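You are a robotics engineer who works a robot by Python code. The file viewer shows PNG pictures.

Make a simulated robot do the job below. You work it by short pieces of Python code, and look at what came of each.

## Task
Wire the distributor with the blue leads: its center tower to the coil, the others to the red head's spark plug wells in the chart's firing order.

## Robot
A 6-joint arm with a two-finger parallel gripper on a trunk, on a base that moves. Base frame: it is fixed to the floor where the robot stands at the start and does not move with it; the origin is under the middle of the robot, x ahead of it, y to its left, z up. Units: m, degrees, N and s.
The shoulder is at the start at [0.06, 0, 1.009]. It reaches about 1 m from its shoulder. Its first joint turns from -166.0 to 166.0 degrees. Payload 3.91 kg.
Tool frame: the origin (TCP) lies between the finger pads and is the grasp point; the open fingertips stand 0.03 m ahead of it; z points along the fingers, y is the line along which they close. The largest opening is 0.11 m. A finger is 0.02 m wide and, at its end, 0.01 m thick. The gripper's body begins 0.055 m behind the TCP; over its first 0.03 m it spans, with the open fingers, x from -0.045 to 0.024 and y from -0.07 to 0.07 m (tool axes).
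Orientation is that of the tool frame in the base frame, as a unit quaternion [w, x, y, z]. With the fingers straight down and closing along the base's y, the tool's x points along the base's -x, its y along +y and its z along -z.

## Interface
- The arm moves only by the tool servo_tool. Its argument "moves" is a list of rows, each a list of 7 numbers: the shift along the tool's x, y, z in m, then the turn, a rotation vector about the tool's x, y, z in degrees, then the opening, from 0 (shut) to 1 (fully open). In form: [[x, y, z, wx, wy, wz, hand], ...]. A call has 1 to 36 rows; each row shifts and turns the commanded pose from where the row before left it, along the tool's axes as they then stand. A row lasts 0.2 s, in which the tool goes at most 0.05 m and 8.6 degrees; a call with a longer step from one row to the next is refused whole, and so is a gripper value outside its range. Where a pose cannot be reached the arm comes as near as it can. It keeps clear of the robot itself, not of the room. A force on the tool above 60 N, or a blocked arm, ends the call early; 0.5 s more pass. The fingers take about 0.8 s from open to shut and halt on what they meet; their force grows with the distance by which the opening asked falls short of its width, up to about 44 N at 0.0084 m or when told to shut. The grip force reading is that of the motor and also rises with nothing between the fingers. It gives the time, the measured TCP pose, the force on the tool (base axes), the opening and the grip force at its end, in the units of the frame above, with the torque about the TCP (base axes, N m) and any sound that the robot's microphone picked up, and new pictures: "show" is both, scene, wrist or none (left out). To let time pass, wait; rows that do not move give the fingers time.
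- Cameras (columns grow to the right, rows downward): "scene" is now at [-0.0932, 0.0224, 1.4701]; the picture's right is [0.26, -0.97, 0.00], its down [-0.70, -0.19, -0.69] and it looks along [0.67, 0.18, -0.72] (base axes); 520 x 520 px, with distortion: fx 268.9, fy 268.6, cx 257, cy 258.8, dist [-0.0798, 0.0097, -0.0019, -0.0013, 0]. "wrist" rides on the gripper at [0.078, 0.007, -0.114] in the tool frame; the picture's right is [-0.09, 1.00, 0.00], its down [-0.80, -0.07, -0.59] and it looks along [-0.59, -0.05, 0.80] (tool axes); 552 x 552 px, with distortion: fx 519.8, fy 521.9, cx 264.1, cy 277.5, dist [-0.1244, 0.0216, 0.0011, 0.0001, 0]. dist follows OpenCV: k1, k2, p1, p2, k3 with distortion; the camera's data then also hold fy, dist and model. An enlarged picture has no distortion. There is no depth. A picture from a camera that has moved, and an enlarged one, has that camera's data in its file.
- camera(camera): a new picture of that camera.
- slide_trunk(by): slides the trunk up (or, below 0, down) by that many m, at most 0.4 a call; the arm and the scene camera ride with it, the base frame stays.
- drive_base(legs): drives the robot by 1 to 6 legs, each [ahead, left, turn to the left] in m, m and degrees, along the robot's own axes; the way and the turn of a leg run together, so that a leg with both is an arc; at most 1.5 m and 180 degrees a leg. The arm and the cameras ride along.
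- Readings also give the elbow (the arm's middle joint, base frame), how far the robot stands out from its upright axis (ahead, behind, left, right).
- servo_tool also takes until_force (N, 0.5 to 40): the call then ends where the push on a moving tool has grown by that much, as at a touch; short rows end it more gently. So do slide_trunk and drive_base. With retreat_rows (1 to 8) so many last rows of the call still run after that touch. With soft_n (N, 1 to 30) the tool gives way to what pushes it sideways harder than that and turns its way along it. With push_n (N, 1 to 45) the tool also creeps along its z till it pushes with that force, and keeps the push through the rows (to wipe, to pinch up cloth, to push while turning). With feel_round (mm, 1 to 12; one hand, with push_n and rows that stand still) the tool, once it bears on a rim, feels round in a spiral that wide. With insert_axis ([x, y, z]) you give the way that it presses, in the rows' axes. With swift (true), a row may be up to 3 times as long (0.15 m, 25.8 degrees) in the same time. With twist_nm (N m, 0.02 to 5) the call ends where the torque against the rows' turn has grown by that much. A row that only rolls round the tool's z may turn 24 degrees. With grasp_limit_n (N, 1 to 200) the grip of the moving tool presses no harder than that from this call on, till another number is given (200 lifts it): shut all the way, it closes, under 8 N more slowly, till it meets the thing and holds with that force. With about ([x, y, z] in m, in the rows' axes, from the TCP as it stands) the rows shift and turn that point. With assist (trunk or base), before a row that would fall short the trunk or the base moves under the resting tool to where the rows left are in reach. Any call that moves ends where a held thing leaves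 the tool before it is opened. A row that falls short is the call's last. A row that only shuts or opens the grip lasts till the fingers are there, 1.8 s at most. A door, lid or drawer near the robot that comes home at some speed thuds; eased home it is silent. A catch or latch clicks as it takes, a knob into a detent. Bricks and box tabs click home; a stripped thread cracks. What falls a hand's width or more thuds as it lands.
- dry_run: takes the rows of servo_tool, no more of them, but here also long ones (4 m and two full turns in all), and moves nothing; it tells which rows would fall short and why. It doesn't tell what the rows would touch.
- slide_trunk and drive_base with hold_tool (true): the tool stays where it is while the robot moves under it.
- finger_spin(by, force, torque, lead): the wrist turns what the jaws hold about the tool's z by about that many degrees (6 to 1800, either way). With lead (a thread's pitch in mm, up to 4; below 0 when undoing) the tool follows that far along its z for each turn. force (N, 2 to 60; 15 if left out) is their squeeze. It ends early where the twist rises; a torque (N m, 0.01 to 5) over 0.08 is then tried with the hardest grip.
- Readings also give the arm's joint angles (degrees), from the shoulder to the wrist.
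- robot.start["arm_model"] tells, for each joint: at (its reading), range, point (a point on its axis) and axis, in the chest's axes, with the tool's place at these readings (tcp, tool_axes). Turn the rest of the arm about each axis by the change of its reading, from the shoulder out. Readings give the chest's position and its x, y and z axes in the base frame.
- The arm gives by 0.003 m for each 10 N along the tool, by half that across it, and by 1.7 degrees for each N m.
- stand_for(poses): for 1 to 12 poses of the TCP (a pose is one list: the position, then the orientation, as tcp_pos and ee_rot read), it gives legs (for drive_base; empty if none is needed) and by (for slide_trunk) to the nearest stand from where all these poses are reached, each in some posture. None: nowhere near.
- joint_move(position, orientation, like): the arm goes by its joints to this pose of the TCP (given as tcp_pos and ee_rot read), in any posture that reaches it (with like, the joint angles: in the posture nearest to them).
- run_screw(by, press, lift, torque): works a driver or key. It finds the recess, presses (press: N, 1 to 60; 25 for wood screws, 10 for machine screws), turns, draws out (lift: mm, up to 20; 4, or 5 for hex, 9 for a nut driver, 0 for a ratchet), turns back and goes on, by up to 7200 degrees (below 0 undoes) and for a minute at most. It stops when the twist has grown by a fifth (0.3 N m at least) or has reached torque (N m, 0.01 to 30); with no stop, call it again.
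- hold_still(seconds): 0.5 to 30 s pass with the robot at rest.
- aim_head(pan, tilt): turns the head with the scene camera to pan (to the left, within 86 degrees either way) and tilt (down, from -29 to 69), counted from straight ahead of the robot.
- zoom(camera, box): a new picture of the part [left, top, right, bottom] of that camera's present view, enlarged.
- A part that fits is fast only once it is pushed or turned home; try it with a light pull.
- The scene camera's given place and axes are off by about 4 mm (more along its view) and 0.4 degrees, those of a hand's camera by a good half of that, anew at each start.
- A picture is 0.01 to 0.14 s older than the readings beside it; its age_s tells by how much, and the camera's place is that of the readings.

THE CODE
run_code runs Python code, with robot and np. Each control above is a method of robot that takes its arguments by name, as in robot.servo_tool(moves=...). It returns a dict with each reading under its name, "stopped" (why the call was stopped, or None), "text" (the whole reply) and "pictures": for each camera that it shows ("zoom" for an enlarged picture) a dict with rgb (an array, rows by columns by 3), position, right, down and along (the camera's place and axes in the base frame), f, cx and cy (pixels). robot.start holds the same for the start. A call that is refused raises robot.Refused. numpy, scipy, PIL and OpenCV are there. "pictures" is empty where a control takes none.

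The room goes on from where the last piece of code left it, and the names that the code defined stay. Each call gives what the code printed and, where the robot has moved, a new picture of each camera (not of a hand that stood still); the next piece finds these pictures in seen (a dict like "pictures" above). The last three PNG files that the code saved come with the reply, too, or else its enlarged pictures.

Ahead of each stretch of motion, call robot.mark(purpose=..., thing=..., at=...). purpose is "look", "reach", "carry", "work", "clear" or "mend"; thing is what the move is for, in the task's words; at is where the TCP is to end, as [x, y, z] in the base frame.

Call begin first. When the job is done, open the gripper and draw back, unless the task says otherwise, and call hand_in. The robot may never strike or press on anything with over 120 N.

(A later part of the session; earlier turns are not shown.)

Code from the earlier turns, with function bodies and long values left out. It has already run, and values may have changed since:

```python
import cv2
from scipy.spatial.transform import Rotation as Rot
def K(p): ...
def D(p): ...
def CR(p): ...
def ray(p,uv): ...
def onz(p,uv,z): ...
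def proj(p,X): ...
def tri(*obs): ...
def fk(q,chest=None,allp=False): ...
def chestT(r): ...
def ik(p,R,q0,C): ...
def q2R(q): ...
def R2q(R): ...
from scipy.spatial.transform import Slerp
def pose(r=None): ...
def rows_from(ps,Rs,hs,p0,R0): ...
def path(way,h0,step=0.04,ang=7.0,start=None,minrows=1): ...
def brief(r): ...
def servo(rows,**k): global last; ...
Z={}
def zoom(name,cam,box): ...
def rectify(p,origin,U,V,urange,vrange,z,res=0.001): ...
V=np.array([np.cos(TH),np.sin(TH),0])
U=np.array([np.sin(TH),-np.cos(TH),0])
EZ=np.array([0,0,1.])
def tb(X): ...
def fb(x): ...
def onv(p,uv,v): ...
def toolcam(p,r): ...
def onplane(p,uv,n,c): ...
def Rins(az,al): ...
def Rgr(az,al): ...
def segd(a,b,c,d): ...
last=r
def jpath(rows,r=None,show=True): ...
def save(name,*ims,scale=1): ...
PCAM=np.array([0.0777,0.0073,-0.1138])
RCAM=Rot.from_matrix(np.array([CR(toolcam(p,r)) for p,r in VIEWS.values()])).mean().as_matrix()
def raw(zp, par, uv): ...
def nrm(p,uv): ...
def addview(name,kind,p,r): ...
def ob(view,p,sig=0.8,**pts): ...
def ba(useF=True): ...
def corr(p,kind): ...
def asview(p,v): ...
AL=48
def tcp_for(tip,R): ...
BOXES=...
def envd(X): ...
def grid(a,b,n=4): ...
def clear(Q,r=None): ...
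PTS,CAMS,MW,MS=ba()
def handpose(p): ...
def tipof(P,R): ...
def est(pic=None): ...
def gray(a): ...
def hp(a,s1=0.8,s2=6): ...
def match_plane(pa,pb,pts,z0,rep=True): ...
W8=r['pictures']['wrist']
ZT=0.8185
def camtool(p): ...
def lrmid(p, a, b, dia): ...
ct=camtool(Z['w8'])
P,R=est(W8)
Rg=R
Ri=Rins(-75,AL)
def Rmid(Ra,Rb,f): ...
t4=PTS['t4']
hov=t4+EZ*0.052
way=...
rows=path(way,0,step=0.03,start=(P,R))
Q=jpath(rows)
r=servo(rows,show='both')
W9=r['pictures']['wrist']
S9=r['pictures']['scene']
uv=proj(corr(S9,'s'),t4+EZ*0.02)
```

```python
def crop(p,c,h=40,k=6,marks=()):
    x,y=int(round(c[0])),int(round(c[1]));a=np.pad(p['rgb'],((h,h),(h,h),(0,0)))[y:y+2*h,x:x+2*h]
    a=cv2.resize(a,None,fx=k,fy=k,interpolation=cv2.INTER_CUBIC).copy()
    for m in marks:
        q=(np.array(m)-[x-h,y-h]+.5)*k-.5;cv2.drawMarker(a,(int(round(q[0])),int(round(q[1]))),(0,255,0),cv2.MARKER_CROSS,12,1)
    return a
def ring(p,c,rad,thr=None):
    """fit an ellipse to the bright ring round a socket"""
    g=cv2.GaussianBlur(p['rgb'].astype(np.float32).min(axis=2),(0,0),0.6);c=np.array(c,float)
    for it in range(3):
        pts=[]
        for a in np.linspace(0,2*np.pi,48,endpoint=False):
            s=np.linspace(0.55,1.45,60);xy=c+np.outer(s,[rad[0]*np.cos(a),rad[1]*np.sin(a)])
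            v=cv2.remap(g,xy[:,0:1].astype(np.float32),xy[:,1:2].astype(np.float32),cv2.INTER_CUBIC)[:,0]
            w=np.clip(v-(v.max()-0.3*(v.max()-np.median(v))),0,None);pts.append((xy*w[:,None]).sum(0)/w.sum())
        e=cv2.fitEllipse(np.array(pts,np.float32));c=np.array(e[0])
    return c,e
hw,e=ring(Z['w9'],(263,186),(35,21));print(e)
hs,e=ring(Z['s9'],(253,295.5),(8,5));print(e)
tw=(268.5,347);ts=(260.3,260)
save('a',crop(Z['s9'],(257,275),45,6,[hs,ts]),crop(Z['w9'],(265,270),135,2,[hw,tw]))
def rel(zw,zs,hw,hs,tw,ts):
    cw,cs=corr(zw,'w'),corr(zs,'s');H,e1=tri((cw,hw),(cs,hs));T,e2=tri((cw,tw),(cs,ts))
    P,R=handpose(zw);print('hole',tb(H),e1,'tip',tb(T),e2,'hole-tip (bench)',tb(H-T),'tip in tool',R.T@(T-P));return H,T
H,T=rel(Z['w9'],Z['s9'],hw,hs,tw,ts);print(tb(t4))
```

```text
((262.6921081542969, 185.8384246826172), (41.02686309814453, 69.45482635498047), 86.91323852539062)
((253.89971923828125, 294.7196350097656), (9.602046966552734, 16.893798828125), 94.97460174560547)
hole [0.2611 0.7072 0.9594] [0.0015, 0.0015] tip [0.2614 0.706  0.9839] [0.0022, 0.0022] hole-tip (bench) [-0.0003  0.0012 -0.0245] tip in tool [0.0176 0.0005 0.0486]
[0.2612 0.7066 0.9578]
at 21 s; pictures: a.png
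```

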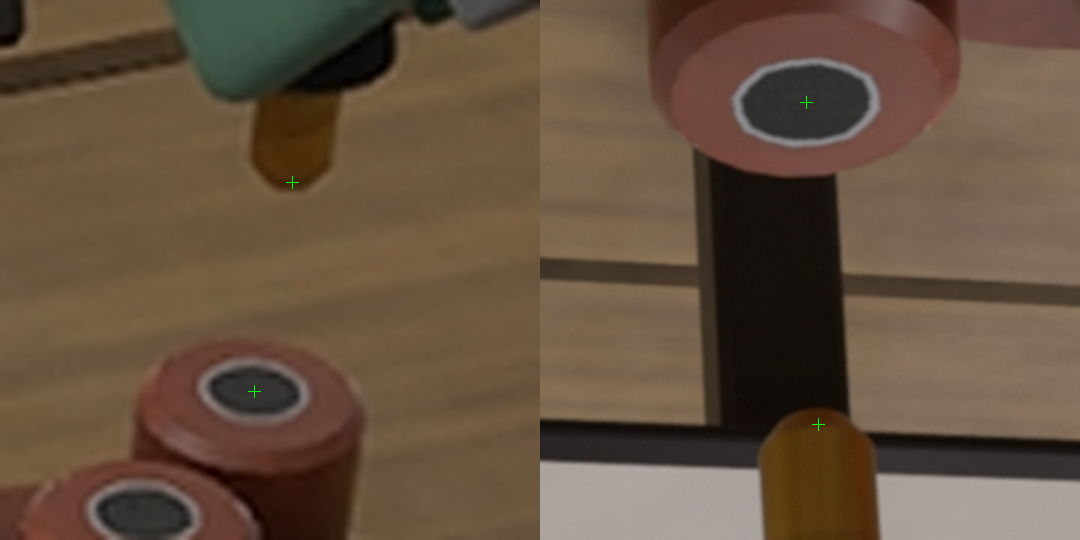

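```python
def bear(*obs):
    A=[];b=[]
    for p,uv in obs:
        o,d=ray(p,uv);n=np.array([-d[1],d[0]]);n/=np.linalg.norm(n);A.append(n);b.append(n@o[:2])
    xy=np.linalg.solve(A,b);zs=[]
    for p,uv in obs:
        o,d=ray(p,uv);zs.append(o[2]+d[2]*np.linalg.norm(xy-o[:2])/np.linalg.norm(d[:2]))
    return np.r_[xy,zs[0]],zs
def rel2(zw,zs,hw,hs,tw,ts):
    cw,cs=corr(zw,'w'),corr(zs,'s');H,z1=bear((cw,hw),(cs,hs));T,z2=bear((cw,tw),(cs,ts));P,R=handpose(zw)
    print('bearings: hole',tb(H),np.array(z1),'tip',tb(T),np.array(z2),'hole-tip',tb(H-T),'gap by scene',round(z2[1]-z1[1],4),'tip in tool',R.T@(T-P));return H,T
rel2(Z['w9'],Z['s9'],hw,hs,tw,ts)
rel2(Z['w9'],Z['s9'],hw,hs,(268.5,346),(260.2,259.3))
P,R=handpose(W9);print(np.degrees(np.arcsin(-R[2,2])),tb(R[:,1]))
```

```text
bearings: hole [0.2614 0.7071 0.9613] [0.9613 0.9576] tip [0.262  0.7067 0.9859] [0.9859 0.9808] hole-tip [-0.0005  0.0004 -0.0247] gap by scene 0.0232 tip in tool [ 0.0158 -0.0002  0.0474]
bearings: hole [0.2614 0.7071 0.9613] [0.9613 0.9576] tip [0.2619 0.7068 0.9857] [0.9857 0.9812] hole-tip [-0.0005  0.0003 -0.0244] gap by scene 0.0236 tip in tool [ 0.0159 -0.0002  0.0476]
47.897031414694105 [-0.9662 -0.2577 -0.0035]
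at 21 s; pictures: none, as the robot has not moved
```

```python
def lin(d,R,n,h): return [list(map(float,R.T@np.array(d)/n))+[0,0,0,h]]*n
P,R=pose()
robot.mark(purpose='work',thing='push the pin boot into the back-right tower till it clicks',at=[float(x) for x in P-EZ*0.039])
rows=lin(fb((-0.0004,0.0006,-0.018)),R,3,0)+lin(-EZ*0.027,R,18,0)
r=servo(rows,until_force=20,show='both');W10=r['pictures']['wrist'];est(W10)
def zs(name,X,h=43):
    uv=proj(corr(seen_scene(),'s'),X);x,y=int(np.clip(uv[0],h,519-h-1)),int(np.clip(uv[1],h,519-h-1));return zoom(name,'scene',[x-h,y-h,x+h+1,y+h+1])
def seen_scene(): return last['pictures']['scene'] if 'scene' in last.get('pictures',{}) else seen['scene']
zoom('w10','wrist',[152,60,372,280]);zs('s10',t4+EZ*0.02)
```

```text
t 25.6 stopped: None | tcp [0.7263, 0.113, 0.9947] q [0.336, -0.357, 0.861, 0.138] F [-2.7, -0.7, 13.0] M [0.15, -0.04, 0.05] w 0.0144 g 44.3 
   J [-50.8, 45.4, 0.0, 63.8, 36.8, 39.7, -56.9] chest [0.0001, -0.0004, 1.0078]
   >> joints allow a turn about the tool's z of: [230.0, -110.0]
   >> heard: snap
tip by cam [0.2606 0.7062 0.9714] by reading [0.2601 0.7051 0.9726] rot diff [-0.06 -0.01  0.07]
at 26 s; pictures: scene, wrist, 056_zoom.png, 057_zoom.png
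```

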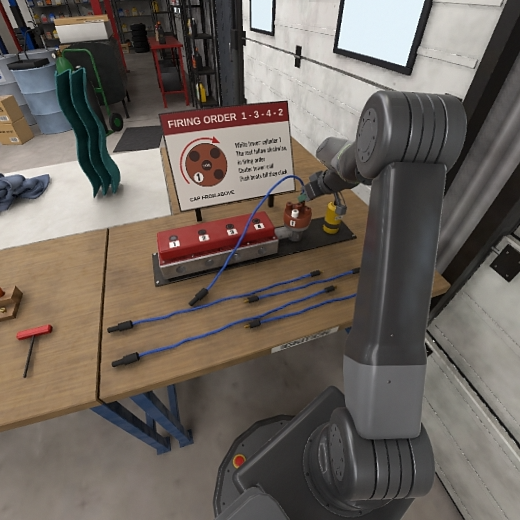

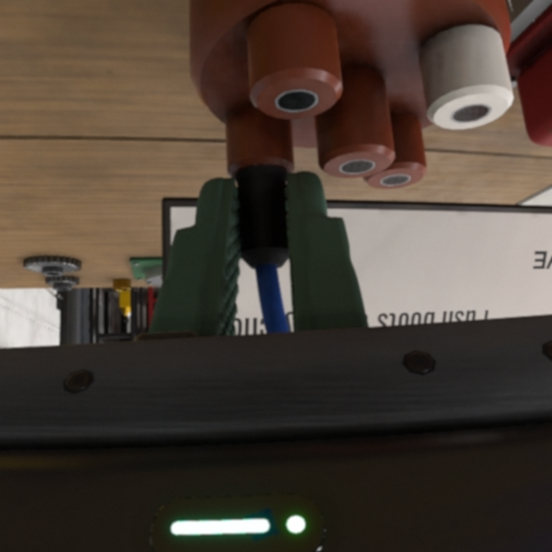

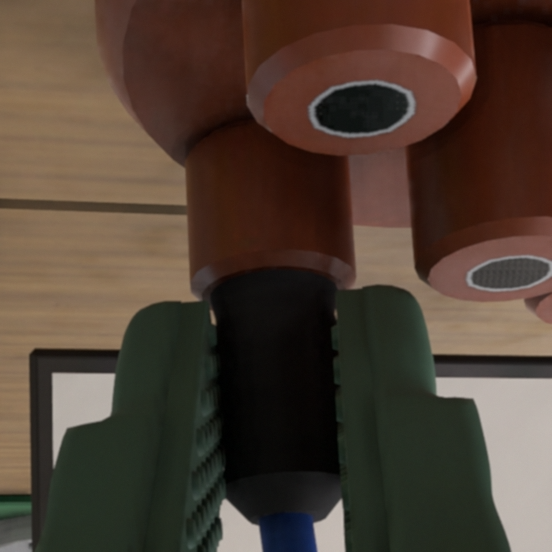

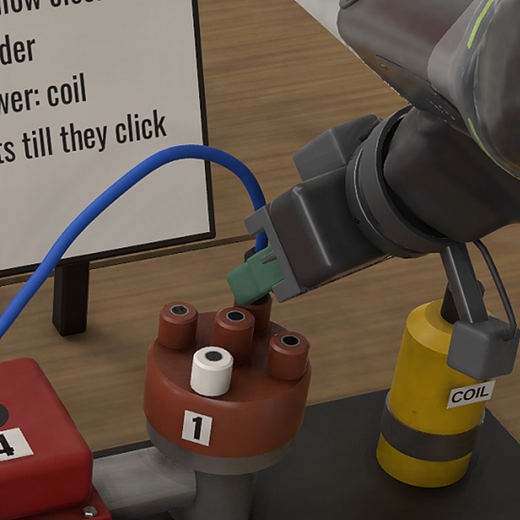

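```python
P,R=pose()
robot.mark(purpose='work',thing='light pull on the boot in the back-right tower',at=[float(x) for x in P+EZ*0.001])
r=servo(lin(EZ*0.0085,R,4,0)+lin(EZ*0,R,3,0),show='both');est(r['pictures']['wrist'])
zoom('w11','wrist',[152,60,372,280]);zoom('s11','scene',[165,170,315,320])
```

```text
t 27.0 stopped: None | tcp [0.7268, 0.1132, 0.995] q [0.33, -0.357, 0.863, 0.137] F [-3.5, 0.1, -1.0] M [-0.01, 0.09, 0.01] w 0.0144 g 44.0 
   J [-50.9, 45.3, 0.0, 63.5, 35.7, 40.5, -55.8] chest [0.0019, 0.0016, 1.0089]
   >> mean force: [-2.96, -0.45, -1.31]
   >> joints allow a turn about the tool's z of: [220.0, -110.0]
tip by cam [0.2591 0.7058 0.9711] by reading [0.2602 0.7054 0.9727] rot diff [ 0.05 -0.13  0.04]
at 27 s; pictures: scene, wrist, 060_zoom.png, 061_zoom.png
```

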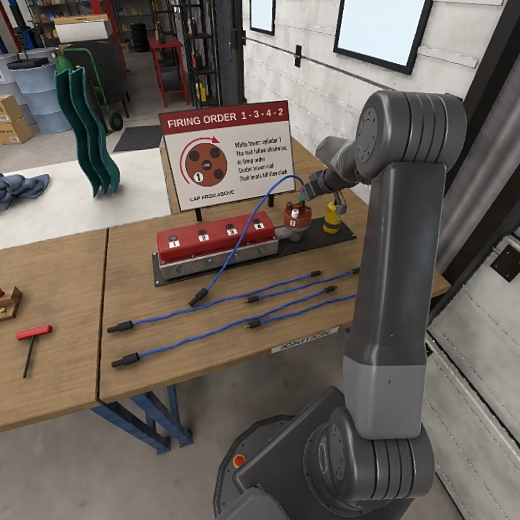

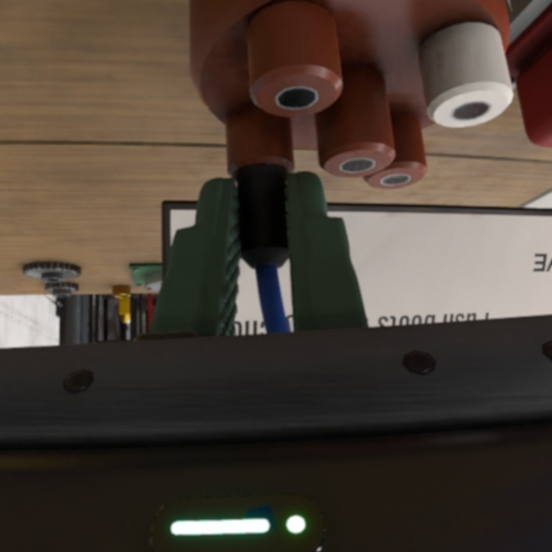

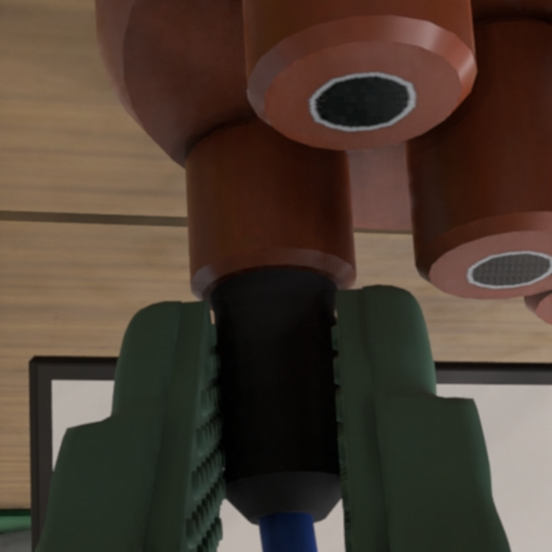

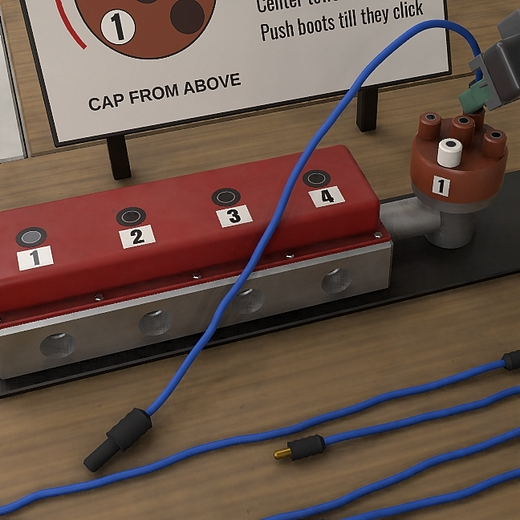

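```python
P,R=pose()
r=servo(lin(EZ*0.002,R,1,0)+lin(EZ*0,R,3,0),show='both');est(r['pictures']['wrist'])
zoom('w12','wrist',[152,60,372,280]);zs('s12',fb((-0.11,0.52,0.84)))
```

```text
t 27.9 stopped: None | tcp [0.7263, 0.1129, 0.9929] q [0.328, -0.357, 0.864, 0.137] F [-3.2, -0.9, -4.9] M [-0.07, 0.16, 0.02] w 0.0144 g 43.7 
   J [-51.0, 45.3, 0.0, 63.4, 35.4, 40.7, -55.4] chest [0.0022, 0.0017, 1.0089]
   >> mean force: [-3.14, -0.8, -4.88]
   >> joints allow a turn about the tool's z of: [220.0, -110.0]
tip by cam [0.2617 0.7058 0.9707] by reading [0.2602 0.7047 0.9705] rot diff [ 0.01 -0.02  0.05]
at 28 s; pictures: scene, wrist, 064_zoom.png, 065_zoom.png
```

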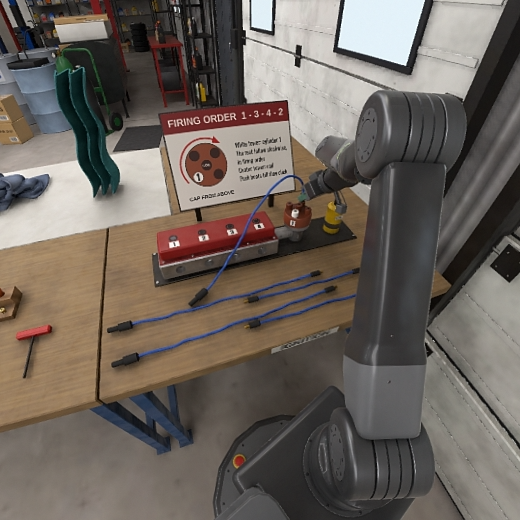

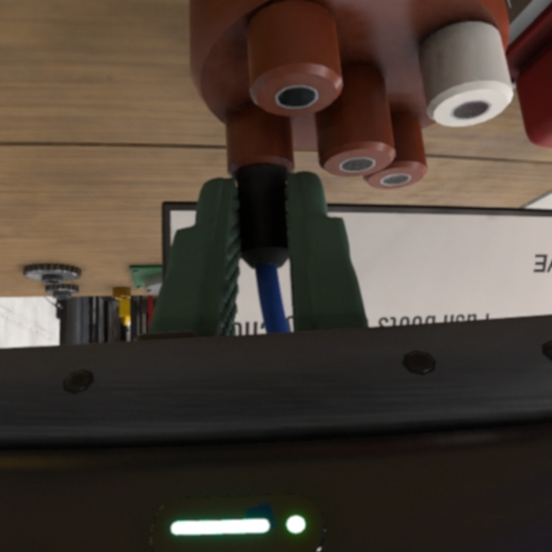

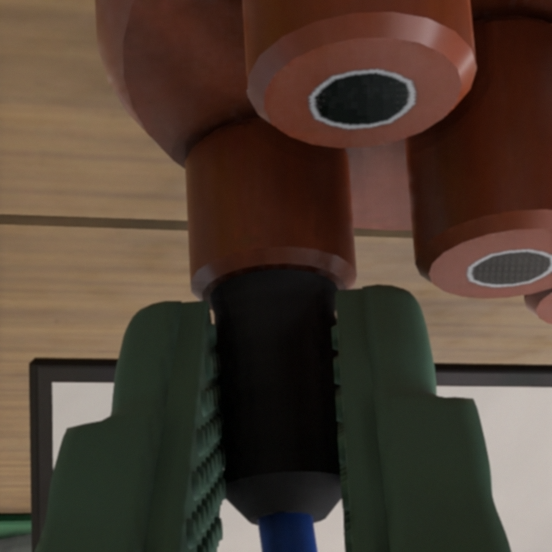

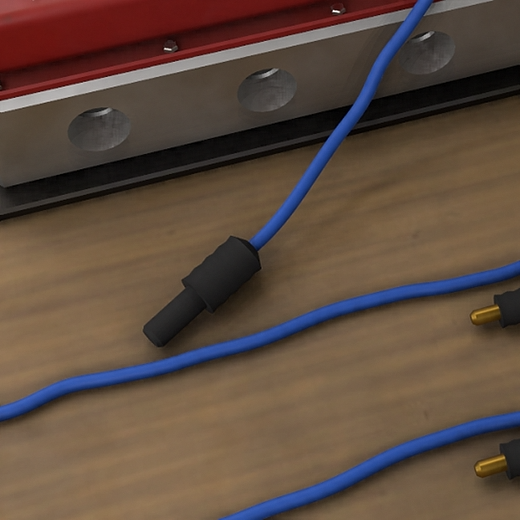

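```python
c=corr(Z['s12'],'s')
for zt,zsd,zb in [(0.825,0.8295,0.8345),(0.825,0.834,0.844)]:
    a,b,e=tb(onz(c,(154,336),zt)),tb(onz(c,(198,296),zsd)),tb(onz(c,(244,254),zb));print(a,b,e,np.linalg.norm(a-b),np.linalg.norm(b-e),np.degrees(np.arctan2(*(a-e)[[1,0]])))
c2=asview(Z['s3head'],'S3')
print([tb(onz(c2,uv,0.829)) for uv in [(158,404),(193,395),(228,387),(236,384)]])
print('B cable',[tb(onz(c,uv,0.822)) for uv in [(100,380),(200,355),(300,322)]])
P,R=est()
for be in (10,15,20,25,30):
    Rg=Rgr(-145,be);rows=path([(tcp_for(fb((0.1,0.5,1.03)),Rmid(R,Rg,.5)),Rmid(R,Rg,.5),.4),(tcp_for(fb((-0.105,0.527,0.828)),Rg),Rg,.4)],.3,start=(P,R));Q=jpath(rows);clear(Q[-1:])
```

```text
[-0.169   0.5018  0.825 ] [-0.1446  0.5153  0.8295] [-0.1183  0.5298  0.8345] 0.028214061266478928 0.030417889884239414 -151.02452886229042
[-0.169   0.5018  0.825 ] [-0.1445  0.5118  0.834 ] [-0.1185  0.5223  0.844 ] 0.027952133821998865 0.029735680005991166 -157.89776049367023
[array([-0.1671,  0.5252,  0.829 ]), array([-0.1371,  0.5254,  0.829 ]), array([-0.1068,  0.5245,  0.829 ]), array([-0.0995,  0.5255,  0.829 ])]
B cable [array([-0.1973,  0.4869,  0.822 ]), array([-0.1497,  0.4861,  0.822 ]), array([-0.0998,  0.4899,  0.822 ])]
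tip by cam [0.2617 0.7058 0.9707] by reading [0.2602 0.7047 0.9705] rot diff [ 0.01 -0.02  0.05]
rows 17 Jmin [-91.  18.  70.   1.  39. -46.   0.] Jmax [-53.09  48.98  92.92  30.05  56.77  68.85   0.  ] end [-91.  49.  78.  12.  56.  69.   0.] max step [ 3.  6.  6.  6.  3. 11.  0.]
clearance [('body', 'head', 0.0), ('flange', 'head', 0.048), ('cam', 'head', 0.087), ('body', 'table', 0.092), ('wrist', 'head', 0.096)]
rows 17 Jmin [-89.  19.  70.   4.  40. -45.   0.] Jmax [-53.08  49.98  90.95  29.85  60.27  64.27   0.  ] end [-89.  50.  76.  17.  59.  64.   0.] max step [ 3.  6.  6.  6.  3. 10.  0.]
clearance [('body', 'head', 0.0), ('flange', 'head', 0.04), ('cam', 'head', 0.081), ('body', 'table', 0.087), ('wrist', 'head', 0.087)]
rows 17 Jmin [-87.  20.  70.   6.  41. -45.   0.] Jmax [-53.07  51.19  89.22  29.65  63.84  60.34   0.  ] end [-87.  51.  74.  21.  63.  60.   0.] max step [ 3.  6.  6.  6.  4. 10.  0.]
clearance [('body', 'head', 0.0), ('flange', 'head', 0.032), ('cam', 'head', 0.076), ('wrist', 'head', 0.077), ('body', 'table', 0.081)]
rows 17 Jmin [-85.  21.  70.   8.  41. -45.   0.] Jmax [-53.03  52.6   87.46  29.51  67.45  57.     0.  ] end [-85.  53.  72.  25.  67.  57.   0.] max step [ 3.  6.  5.  5.  4. 10.  0.]
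clearance [('body', 'head', 0.0), ('flange', 'head', 0.023), ('wrist', 'head', 0.066), ('cam', 'head', 0.07), ('body', 'table', 0.074)]
rows 18 Jmin [-83.  22.  69.  10.  41. -46.   0.] Jmax [-52.86  54.18  85.68  29.72  71.16  54.2    0.  ] end [-83.  54.  70.  29.  71.  54.   0.] max step [ 2.  6.  5.  5.  4. 10.  0.]
clearance [('body', 'head', 0.0), ('flange', 'head', 0.013), ('wrist', 'head', 0.054), ('cam', 'head', 0.064), ('body', 'table', 0.067)]
at 28 s; pictures: none, as the robot has not moved
```

```python
BOXES['head']=((-0.232,0.617,ZT),(0.146,0.749,0.893));BOXES['cover']=((-0.222,0.630,ZT),(0.138,0.736,0.932))
P,R=est()
robot.mark(purpose='clear',thing='boot in the back-right tower',at=[float(x) for x in P-R[:,2]*0.045])
r=servo([[*(R.T@(-EZ*0.002)),0,0,0,0],[0,0,0,0,0,0,0.225]]+[[0,0,-0.015,0,0,0,0.225],[0,0,-0.03,0,0,0,0.225]],show='both');P,R=est(r['pictures']['wrist'])
Rg=Rgr(-153,10)
Rm=Rmid(R,Rg,.45)
rows=path([(tcp_for(fb((0.15,0.53,1.04)),Rm),Rm,.3),(tcp_for(fb((-0.07,0.49,0.97)),Rmid(R,Rg,.88)),Rmid(R,Rg,.88),.35),(tcp_for(fb((-0.128,0.515,0.905)),Rg),Rg,.35)],.225,step=0.045,start=(P,R));Q=jpath(rows);clear(Q)
robot.mark(purpose='reach',thing='plug boot of the lead for cylinder 4',at=[float(x) for x in tcp_for(fb((-0.132,0.52,0.83)),Rg)])
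r=servo(rows,show='both');W13=r['pictures']['wrist'];est(W13)
zs('s13',fb((-0.11,0.52,0.85)))
```

```text
tip by cam [0.2617 0.7058 0.9707] by reading [0.2602 0.7047 0.9705] rot diff [ 0.01 -0.02  0.05]
t 29.4 stopped: None | tcp [0.7059, 0.0905, 1.0279] q [0.331, -0.357, 0.863, 0.135] F [-0.2, -0.1, -1.4] M [0.0, -0.02, 0.01] w 0.0245 g 0.0 
   J [-49.2, 40.2, 0.0, 66.5, 35.4, 42.9, -56.1] chest [0.0019, 0.0016, 1.0089]
   >> joints allow a turn about the tool's z of: [230.0, -110.0]
tip by cam [0.2692 0.6766 1.0075] by reading [0.2695 0.676  1.0056] rot diff [-0.04  0.14  0.01]
rows 14 Jmin [-94.  20.  72.   1.  42. -44.   0.] Jmax [-51.43  41.04  91.24  28.77  62.95  80.81   0.  ] end [-94.  41.  78.  11.  62.  81.   0.] max step [ 5.  6.  4.  6.  3. 12.  0.]
clearance [('body', 'cover', 0.055), ('body', 'head', 0.088), ('flange', 'cover', 0.121), ('body', 'dist', 0.121), ('body', 'coil', 0.141)]
t 33.3 stopped: None | tcp [0.3861, 0.3649, 0.9322] q [-0.081, 0.282, 0.956, 0.024] F [0.5, 0.3, 0.5] M [-0.01, 0.01, 0.02] w 0.0384 g 0.0 
   J [-93.5, 41.0, 0.0, 78.4, 11.1, 61.6, 80.6] chest [0.0004, 0.002, 1.0095]
   >> joints allow a turn about the tool's z of: [90.0, -250.0]
tip by cam [-0.1273  0.5145  0.9033] by reading [-0.1275  0.5145  0.9026] rot diff [ 0.11 -0.04 -0.06]
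at 33 s; pictures: scene, wrist, 069_zoom.png
```

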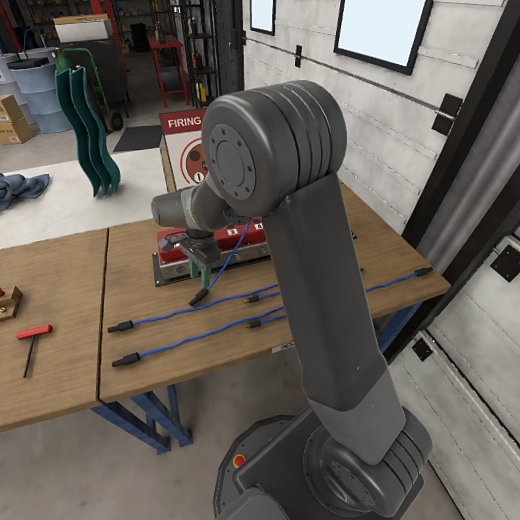

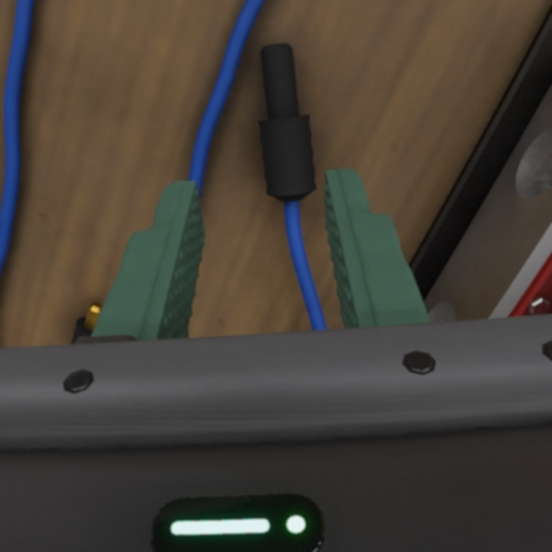

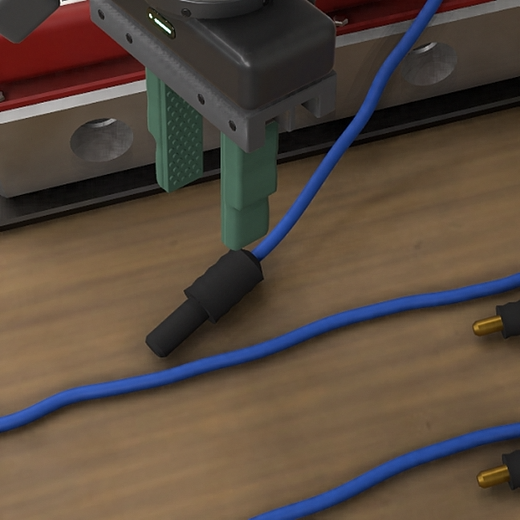

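```python
zoom('w13','wrist',[190,30,380,220])
g=lambda a:(255*(a/255.)**0.6).astype(np.uint8)
save('a',g(Z['w13']['rgb']),g(crop(Z['s13'],(205,300),92,3)))
```

```text
at 33 s; pictures: a.png
```

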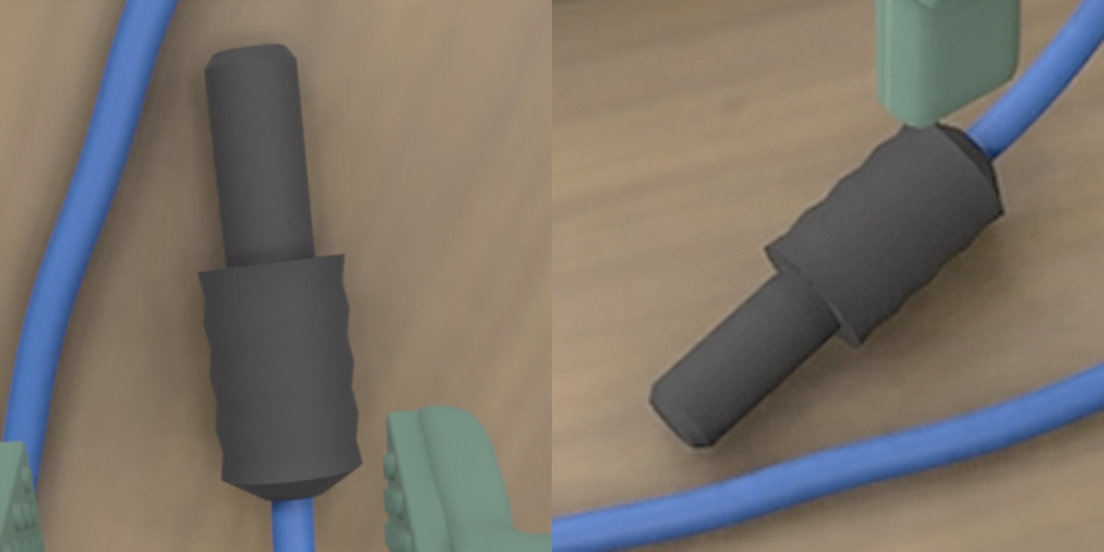

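```python
def uncrop(pt,c,h,k,x0=0): return ((pt[0]-x0+.5)/k-.5+round(c[0])-h,(pt[1]+.5)/k-.5+round(c[1])-h)
cw,cs=corr(Z['w13'],'w'),corr(Z['s13'],'s');S=[]
for (a,b),(c,d) in [(((205,69),(297,57)),((651,398),(712,446))),(((198,272),(345,254)),((765,247),(860,346))),(((222,479),(362,464)),((905,126),(1004,212)))]:
    c,d=uncrop(c,(205,300),92,3,552),uncrop(d,(205,300),92,3,552)
    X,e=tri((cw,np.add(a,b)/2),(cs,np.add(c,d)/2));o,d1=ray(cw,a);_,d2=ray(cw,b);dia=2*np.linalg.norm(X-o)*np.sin(np.arccos(d1@d2)/2)
    o,d1=ray(cs,c);_,d2=ray(cs,d);dia2=2*np.linalg.norm(X-o)*np.sin(np.arccos(d1@d2)/2)
    print(tb(X),e,round(dia,4),round(dia2,4),'wrist ray at that z',tb(onz(cw,np.add(a,b)/2,X[2])));S.append(tb(X))
d=S[0]-S[2];print(np.linalg.norm(S[0]-S[1]),np.linalg.norm(S[1]-S[2]),'az',np.degrees(np.arctan2(d[1],d[0])),'tilt',np.degrees(np.arcsin(d[2]/np.linalg.norm(d))))
print('B cable',[tb(onz(corr(W13,'w'),uv,0.822)) for uv in [(253,5),(225,70),(207,130),(197,180)]])
print('head corner pts',[tb(onz(corr(W13,'w'),uv,z)) for uv,z in [((500,312),0.888),((548,232),0.888),((412,268),0.8185),((545,12),0.8185)]])
yy,xx=np.mgrid[10:160:2,50:170:2];
```

```text
[-0.1688  0.5025  0.8228] [0.0008, 0.0008] 0.0138 0.0126 wrist ray at that z [-0.168   0.5026  0.8228]
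[-0.1443  0.5161  0.8289] [0.0008, 0.0008] 0.0227 0.0225 wrist ray at that z [-0.1435  0.5163  0.8289]
[-0.1169  0.5312  0.834 ] [0.0013, 0.0013] 0.0225 0.0219 wrist ray at that z [-0.1157  0.5317  0.834 ]
0.02869832638632028 0.03166442773018383 az -151.04053026958 tilt -10.728663887433825
B cable [array([-0.1807,  0.4867,  0.822 ]), array([-0.1517,  0.4852,  0.822 ]), array([-0.1243,  0.4868,  0.822 ]), array([-0.1006,  0.4903,  0.822 ])]
head corner pts [array([-0.1177,  0.6173,  0.888 ]), array([-0.153 ,  0.6154,  0.888 ]), array([-0.0982,  0.6077,  0.8185]), array([-0.2298,  0.6034,  0.8185])]
at 33 s; pictures: none, as the robot has not moved
```

```python
def dirv(az,dn=0):
    a,t=np.radians(az),np.radians(dn);return (np.cos(a)*U+np.sin(a)*V)*np.cos(t)-EZ*np.sin(t)
def tcpx(X,R,zc): return np.array(X)-R[:,2]*zc
P,R=est(W13)
sh=fb((-0.1435,0.5163,0.8295));d=dirv(-151,9.7);X=sh-d*0.017
Rg=Rgr(-151,12);ZC=0.0235;ALP=21.7
rows=path([(tcpx(X+EZ*0.03,Rg,ZC),Rg,.32),(tcpx(X,Rg,ZC),Rg,.32)],.35,step=0.022,start=(P,R));Q=jpath(rows);clear(Q)
r=servo(rows,show='both');W14=r['pictures']['wrist'];est(W14);print(tb(tipof(tcpx(X,Rg,ZC),Rg)))
zoom('w14','wrist',[150,60,380,290]);zs('s14',X+EZ*0.03)
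```

```text
tip by cam [-0.1273  0.5145  0.9033] by reading [-0.1275  0.5145  0.9026] rot diff [ 0.11 -0.04 -0.06]
rows 4 Jmin [-93.  43.  77.  12.  55.  74.   0.] Jmax [-92.37  49.49  77.67  14.44  60.54  78.58   0.  ] end [-92.  49.  78.  14.  55.  74.   0.] max step [0. 2. 0. 1. 2. 2. 0.]
clearance [('body', 'head', 0.008), ('body', 'cover', 0.013), ('flange', 'cover', 0.06), ('flange', 'head', 0.074), ('body', 'table', 0.087)]
t 34.6 stopped: None | tcp [0.3938, 0.3712, 0.8548] q [-0.104, 0.262, 0.959, 0.026] F [1.1, 0.6, 0.1] M [-0.01, 0.04, -0.03] w 0.0355 g 0.2 
   J [-92.1, 49.4, 0.0, 77.6, 14.8, 55.6, 73.7] chest [0.0006, 0.0021, 1.0096]
   >> joints allow a turn about the tool's z of: [90.0, -240.0]
tip by cam [-0.1296  0.523   0.8258] by reading [-0.1301  0.5234  0.8255] rot diff [ 0.14 -0.06 -0.17]
[-0.13    0.5238  0.826 ]
at 35 s; pictures: scene, wrist, 073_zoom.png, 074_zoom.png
```

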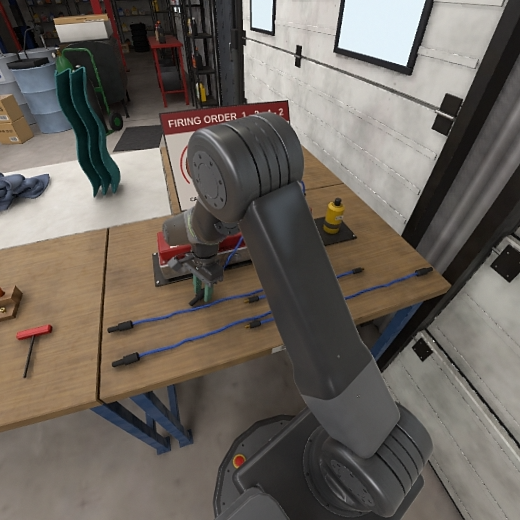

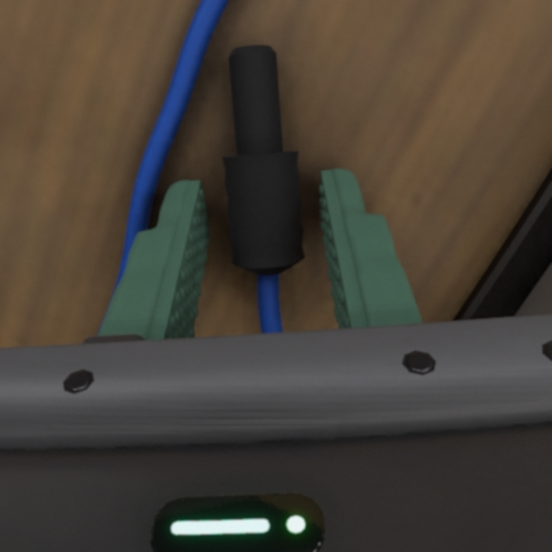

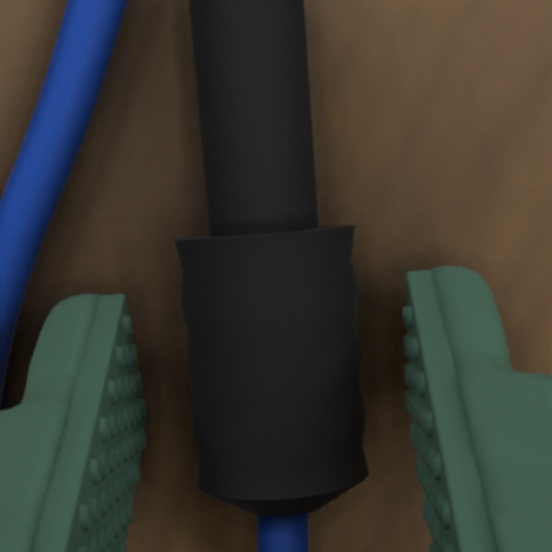

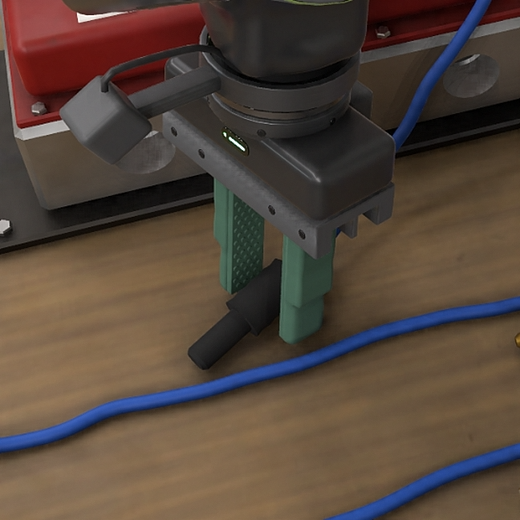

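```python
r=servo([[0,0,0,0,0,0,0]],show='both');W15=r['pictures']['wrist'];P,R=est(W15)
zoom('w15','wrist',[140,35,390,285]);zs('s15',X+EZ*0.01)
def RB(az,dn,al): return Rgr(az,al-dn)
def wp(x,az,dn,al,zc,h=0): Rr=RB(az,dn,al);return (tcpx(fb(x),Rr,zc),Rr,h)
w4=tb(PTS['w4'])
way=[wp((-0.125,0.53,0.90),-145,14,ALP,ZC),wp((-0.085,0.61,1.02),-118,38,ALP,ZC),wp((-0.01,0.69,1.045),-115,68,ALP,ZC),wp((w4[0],w4[1],1.005),-122,90,ALP,ZC)]
rows=path(way,0,step=0.03,start=(P,R));Q=jpath(rows);clear(Q);print(Q.round())
```

```text
t 35.3 stopped: None | tcp [0.3937, 0.372, 0.8556] q [-0.105, 0.262, 0.959, 0.027] F [0.0, 0.2, 0.5] M [0.05, 0.06, 0.02] w 0.0208 g 44.3 
   J [-92.2, 49.4, 0.0, 77.5, 14.9, 55.7, 73.7] chest [0.0004, 0.002, 1.0096]
   >> mean force: [-0.09, -0.12, 0.68]
   >> joints allow a turn about the tool's z of: [90.0, -240.0]
tip by cam [-0.1308  0.5232  0.8263] by reading [-0.1309  0.5237  0.8263] rot diff [ 0.02  0.11 -0.19]
rows 16 Jmin [ -95.   37.   70. -120.   34.   58.    0.] Jmax [-75.68  46.58  97.98  12.1   65.69 143.4    0.  ] end [ -76.   42.   98. -120.   40.  143.    0.] max step [ 4.  2.  5. 19.  6. 18.  0.]
clearance [('body', 'cover', 0.015), ('body', 'head', 0.04), ('cam', 'cover', 0.059), ('cam', 'head', 0.076), ('flange', 'cover', 0.078)]
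[[ -93.   47.   77.   12.   59.   74.    0.]
 [ -93.   44.   76.    9.   62.   74.    0.]
 [ -94.   42.   76.    6.   63.   73.    0.]
 [ -95.   40.   75.    1.   64.   71.    0.]
 [ -95.   39.   73.   -3.   65.   68.    0.]
 [ -95.   38.   71.   -7.   66.   64.    0.]
 [ -95.   37.   70.  -11.   65.   60.    0.]
 [ -95.   37.   71.  -16.   62.   58.    0.]
 [ -94.   37.   73.  -23.   56.   61.    0.]
 [ -93.   37.   75.  -30.   50.   65.    0.]
 [ -91.   37.   78.  -40.   44.   71.    0.]
 [ -89.   37.   82.  -52.   38.   80.    0.]
 [ -87.   38.   86.  -67.   35.   94.    0.]
 [ -84.   39.   90.  -86.   34.  111.    0.]
 [ -80.   40.   94. -104.   36.  128.    0.]
 [ -76.   42.   98. -120.   40.  143.    0.]]
at 35 s; pictures: scene, wrist, 077_zoom.png, 078_zoom.png
```

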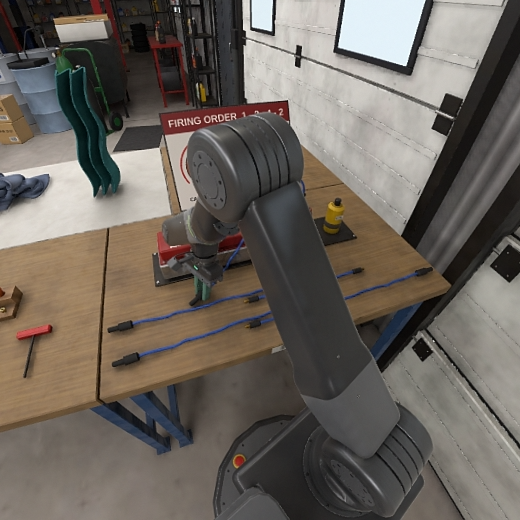

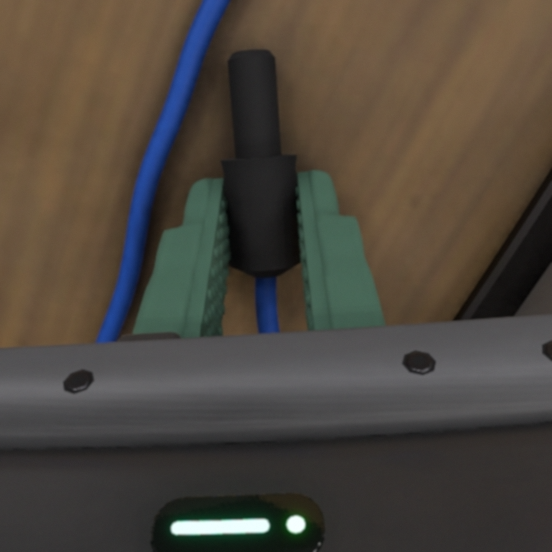

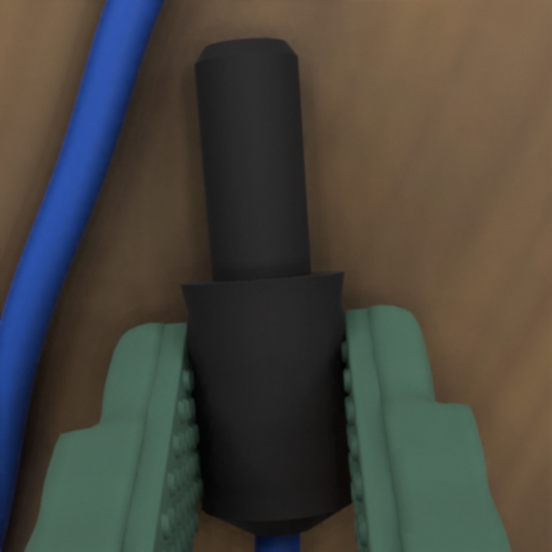

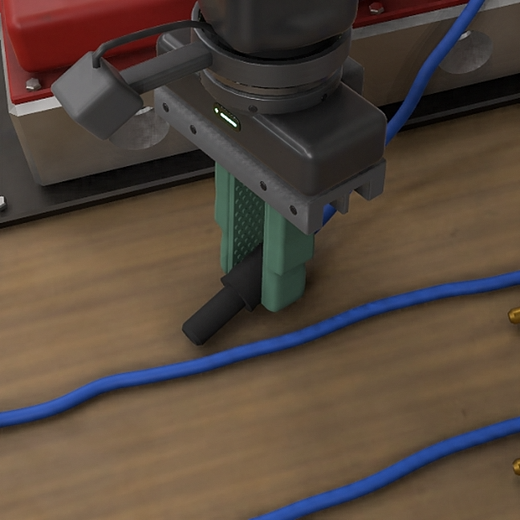

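```python
cw,cs=corr(Z['w15'],'w'),corr(Z['s15'],'s');ct=camtool(Z['w15']);S=[]
for (a,b),m,dia in [(((196,64),(298,56)),(193.5,333),0.0138),(((182,286),(345,272)),(235,293),0.0226)]:
    Xx,e=tri((cw,np.add(a,b)/2),(cs,m));o,d1=ray(cw,a);_,d2=ray(cw,b);di=2*np.linalg.norm(Xx-o)*np.sin(np.arccos(d1@d2)/2)
    print(tb(Xx),e,di,'tool',R.T@(Xx-P),'by dia',lrmid(ct,a,b,dia));S.append(R.T@(Xx-P))
print(lrmid(ct,(202,513),(354,502),0.0224))
d=S[0]-S[1];print(np.degrees(np.arctan2(d[2],d[0])),np.linalg.norm(d))
for az in (-122,-130,-138):
    way=[wp((-0.125,0.53,0.90),-145,14,ALP,ZC),wp((-0.085,0.61,1.02),-120,38,ALP,ZC),wp((-0.01,0.69,1.045),-118,68,ALP,ZC),wp((w4[0],w4[1],1.005),az,90,ALP,ZC),wp((w4[0],w4[1],0.947),az,90,ALP,ZC)]
    Q=jpath(path(way,0,step=0.03,start=(P,R)));clear(Q[-1:])
```

```text
[-0.1684  0.5023  0.825 ] [0.0001, 0.0001] 0.013535658024434948 tool [0.0418 0.0002 0.0405] by dia [0.041  0.     0.0435]
[-0.1446  0.5157  0.8306] [0.0006, 0.0006] 0.022489018500153383 tool [0.0163 0.0002 0.0292] by dia [0.0155 0.0001 0.0297]
[-0.0157 -0.0006  0.019 ]
23.93536889789338 0.02784727891078643
rows 18 Jmin [ -95.   37.   70. -128.   34.   61.    0.] Jmax [-74.89  48.22  98.5   12.13  66.   152.18   0.  ] end [ -75.   48.   98. -128.   44.  152.    0.] max step [ 5.  4.  6. 20.  6. 18.  0.]
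clearance [('body', 'cover', 0.023), ('cam', 'cover', 0.041), ('cam', 'head', 0.041), ('flange', 'cover', 0.055), ('body', 'head', 0.062)]
rows 17 Jmin [ -95.   37.   70. -113.   39.   60.    0.] Jmax [-79.03  49.92  95.63  11.98  65.87 146.07   0.  ] end [ -79.   50.   96. -113.   49.  146.    0.] max step [ 4.  4.  5. 16.  6. 16.  0.]
clearance [('body', 'cover', 0.023), ('cam', 'head', 0.026), ('cam', 'cover', 0.027), ('flange', 'cover', 0.048), ('body', 'head', 0.062)]
rows 18 Jmin [ -95.   37.   70. -101.   40.   61.    0.] Jmax [-82.42  51.94  91.44  12.03  65.93 140.97   0.  ] end [ -82.   52.   91. -101.   55.  141.    0.] max step [ 2.  3.  3. 13.  6. 12.  0.]
clearance [('cam', 'head', 0.01), ('cam', 'cover', 0.013), ('body', 'cover', 0.023), ('flange', 'cover', 0.04), ('body', 'head', 0.062)]
at 35 s; pictures: none, as the robot has not moved
```

```python
ALP=23.0;ZC=0.0294-0.016*np.tan(np.radians(ALP));print(ZC)
way=[wp((-0.125,0.53,0.90),-145,14,ALP,ZC),wp((-0.085,0.61,1.02),-118,38,ALP,ZC),wp((-0.01,0.69,1.045),-116,68,ALP,ZC)]
rows=path(way,0,step=0.03,start=(P,R));Q=jpath(rows);clear(Q)
robot.mark(purpose='carry',thing='plug boot of the lead for cylinder 4, to well 4',at=[float(x) for x in wp((w4[0],w4[1],0.947),-124,90,ALP,ZC)[0]])
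r=servo(rows,show='both');W16=r['pictures']['wrist'];est(W16)
zoom('s16','scene',[160,110,340,290])
```

```text
0.022608402940646324
rows 12 Jmin [-95.  37.  69. -53.  38.  58.   0.] Jmax [-89.11  46.62  81.17  12.62  66.64  80.78   0.  ] end [-89.  38.  81. -53.  38.  81.   0.] max step [ 2.  2.  3. 12.  6.  9.  0.]
clearance [('body', 'cover', 0.015), ('body', 'head', 0.04), ('flange', 'cover', 0.078), ('flange', 'head', 0.1), ('cam', 'cover', 0.11)]
t 38.3 stopped: None | tcp [0.576, 0.353, 1.0601] q [0.386, -0.033, 0.922, 0.014] F [-0.1, 0.0, -0.5] M [0.01, 0.03, -0.02] w 0.0208 g 43.9 
   J [-89.1, 37.6, 0.0, 81.8, -54.1, 38.0, 82.2] chest [0.0005, 0.0019, 1.0095]
   >> joints allow a turn about the tool's z of: [90.0, -250.0]
tip by cam [-0.0081  0.6953  1.0383] by reading [-0.0084  0.6946  1.039 ] rot diff [ 0.09 -0.02 -0.11]
at 38 s; pictures: scene, wrist, 081_zoom.png
```

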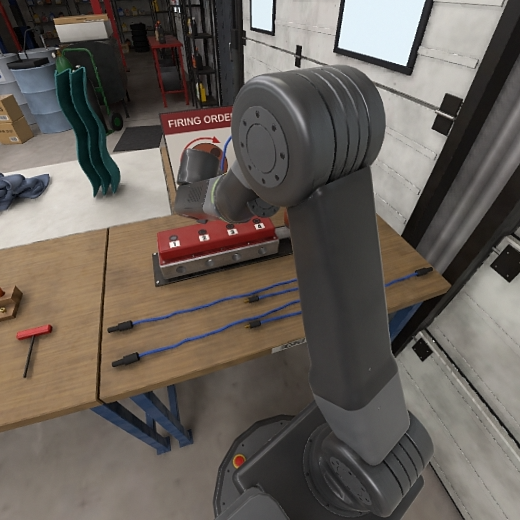

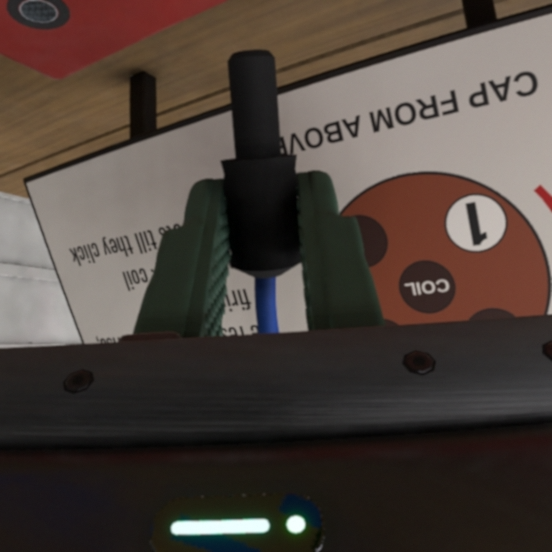

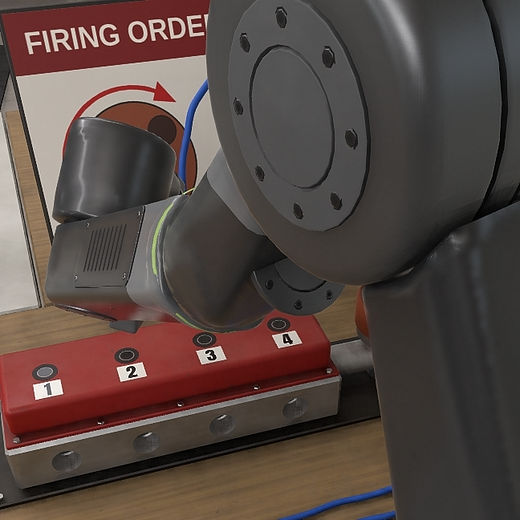

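```python
zoom('w16','wrist',[0,0,100,100]);R16=last
P,R=est(W16)
way=[wp((w4[0]-0.015,w4[1]+0.004,1.022),-123,87,ALP,ZC),wp((w4[0],w4[1],0.991),-124,90,ALP,ZC)]
rows=path(way,0,step=0.025,ang=5,start=(P,R));Q=jpath(rows);clear(Q)
r=servo(rows,show='both');W17=r['pictures']['wrist'];est(W17)
zoom('w17','wrist',[160,0,350,190]);zs('s17',PTS['w4']+EZ*0.02)
```

```text
tip by cam [-0.0081  0.6953  1.0383] by reading [-0.0084  0.6946  1.039 ] rot diff [ 0.09 -0.02 -0.11]
rows 6 Jmin [ -87.   37.   86. -117.   34.   92.    0.] Jmax [-76.63  43.29  97.46 -65.25  41.74 141.96   0.  ] end [ -77.   43.   97. -117.   42.  142.    0.] max step [ 3.  2.  4. 13.  3. 12.  0.]
clearance [('cam', 'cover', 0.054), ('cam', 'head', 0.067), ('body', 'cover', 0.07), ('flange', 'cover', 0.093), ('body', 'head', 0.109)]
t 40.1 stopped: None | tcp [0.6141, 0.2641, 1.0015] q [0.552, 0.029, 0.833, -0.023] F [0.3, -0.5, -0.7] M [0.01, 0.0, 0.01] w 0.0208 g 43.2 
   J [-76.9, 43.3, 0.0, 97.5, -116.3, 42.2, 141.9] chest [0.0008, 0.0016, 1.0096]
   >> joints allow a turn about the tool's z of: [30.0, -310.0]
tip by cam [0.0939 0.6875 0.9886] by reading [0.0939 0.6867 0.9898] rot diff [-0.01  0.07 -0.02]
at 40 s; pictures: scene, wrist, 083_zoom.png, 085_zoom.png, 086_zoom.png
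```

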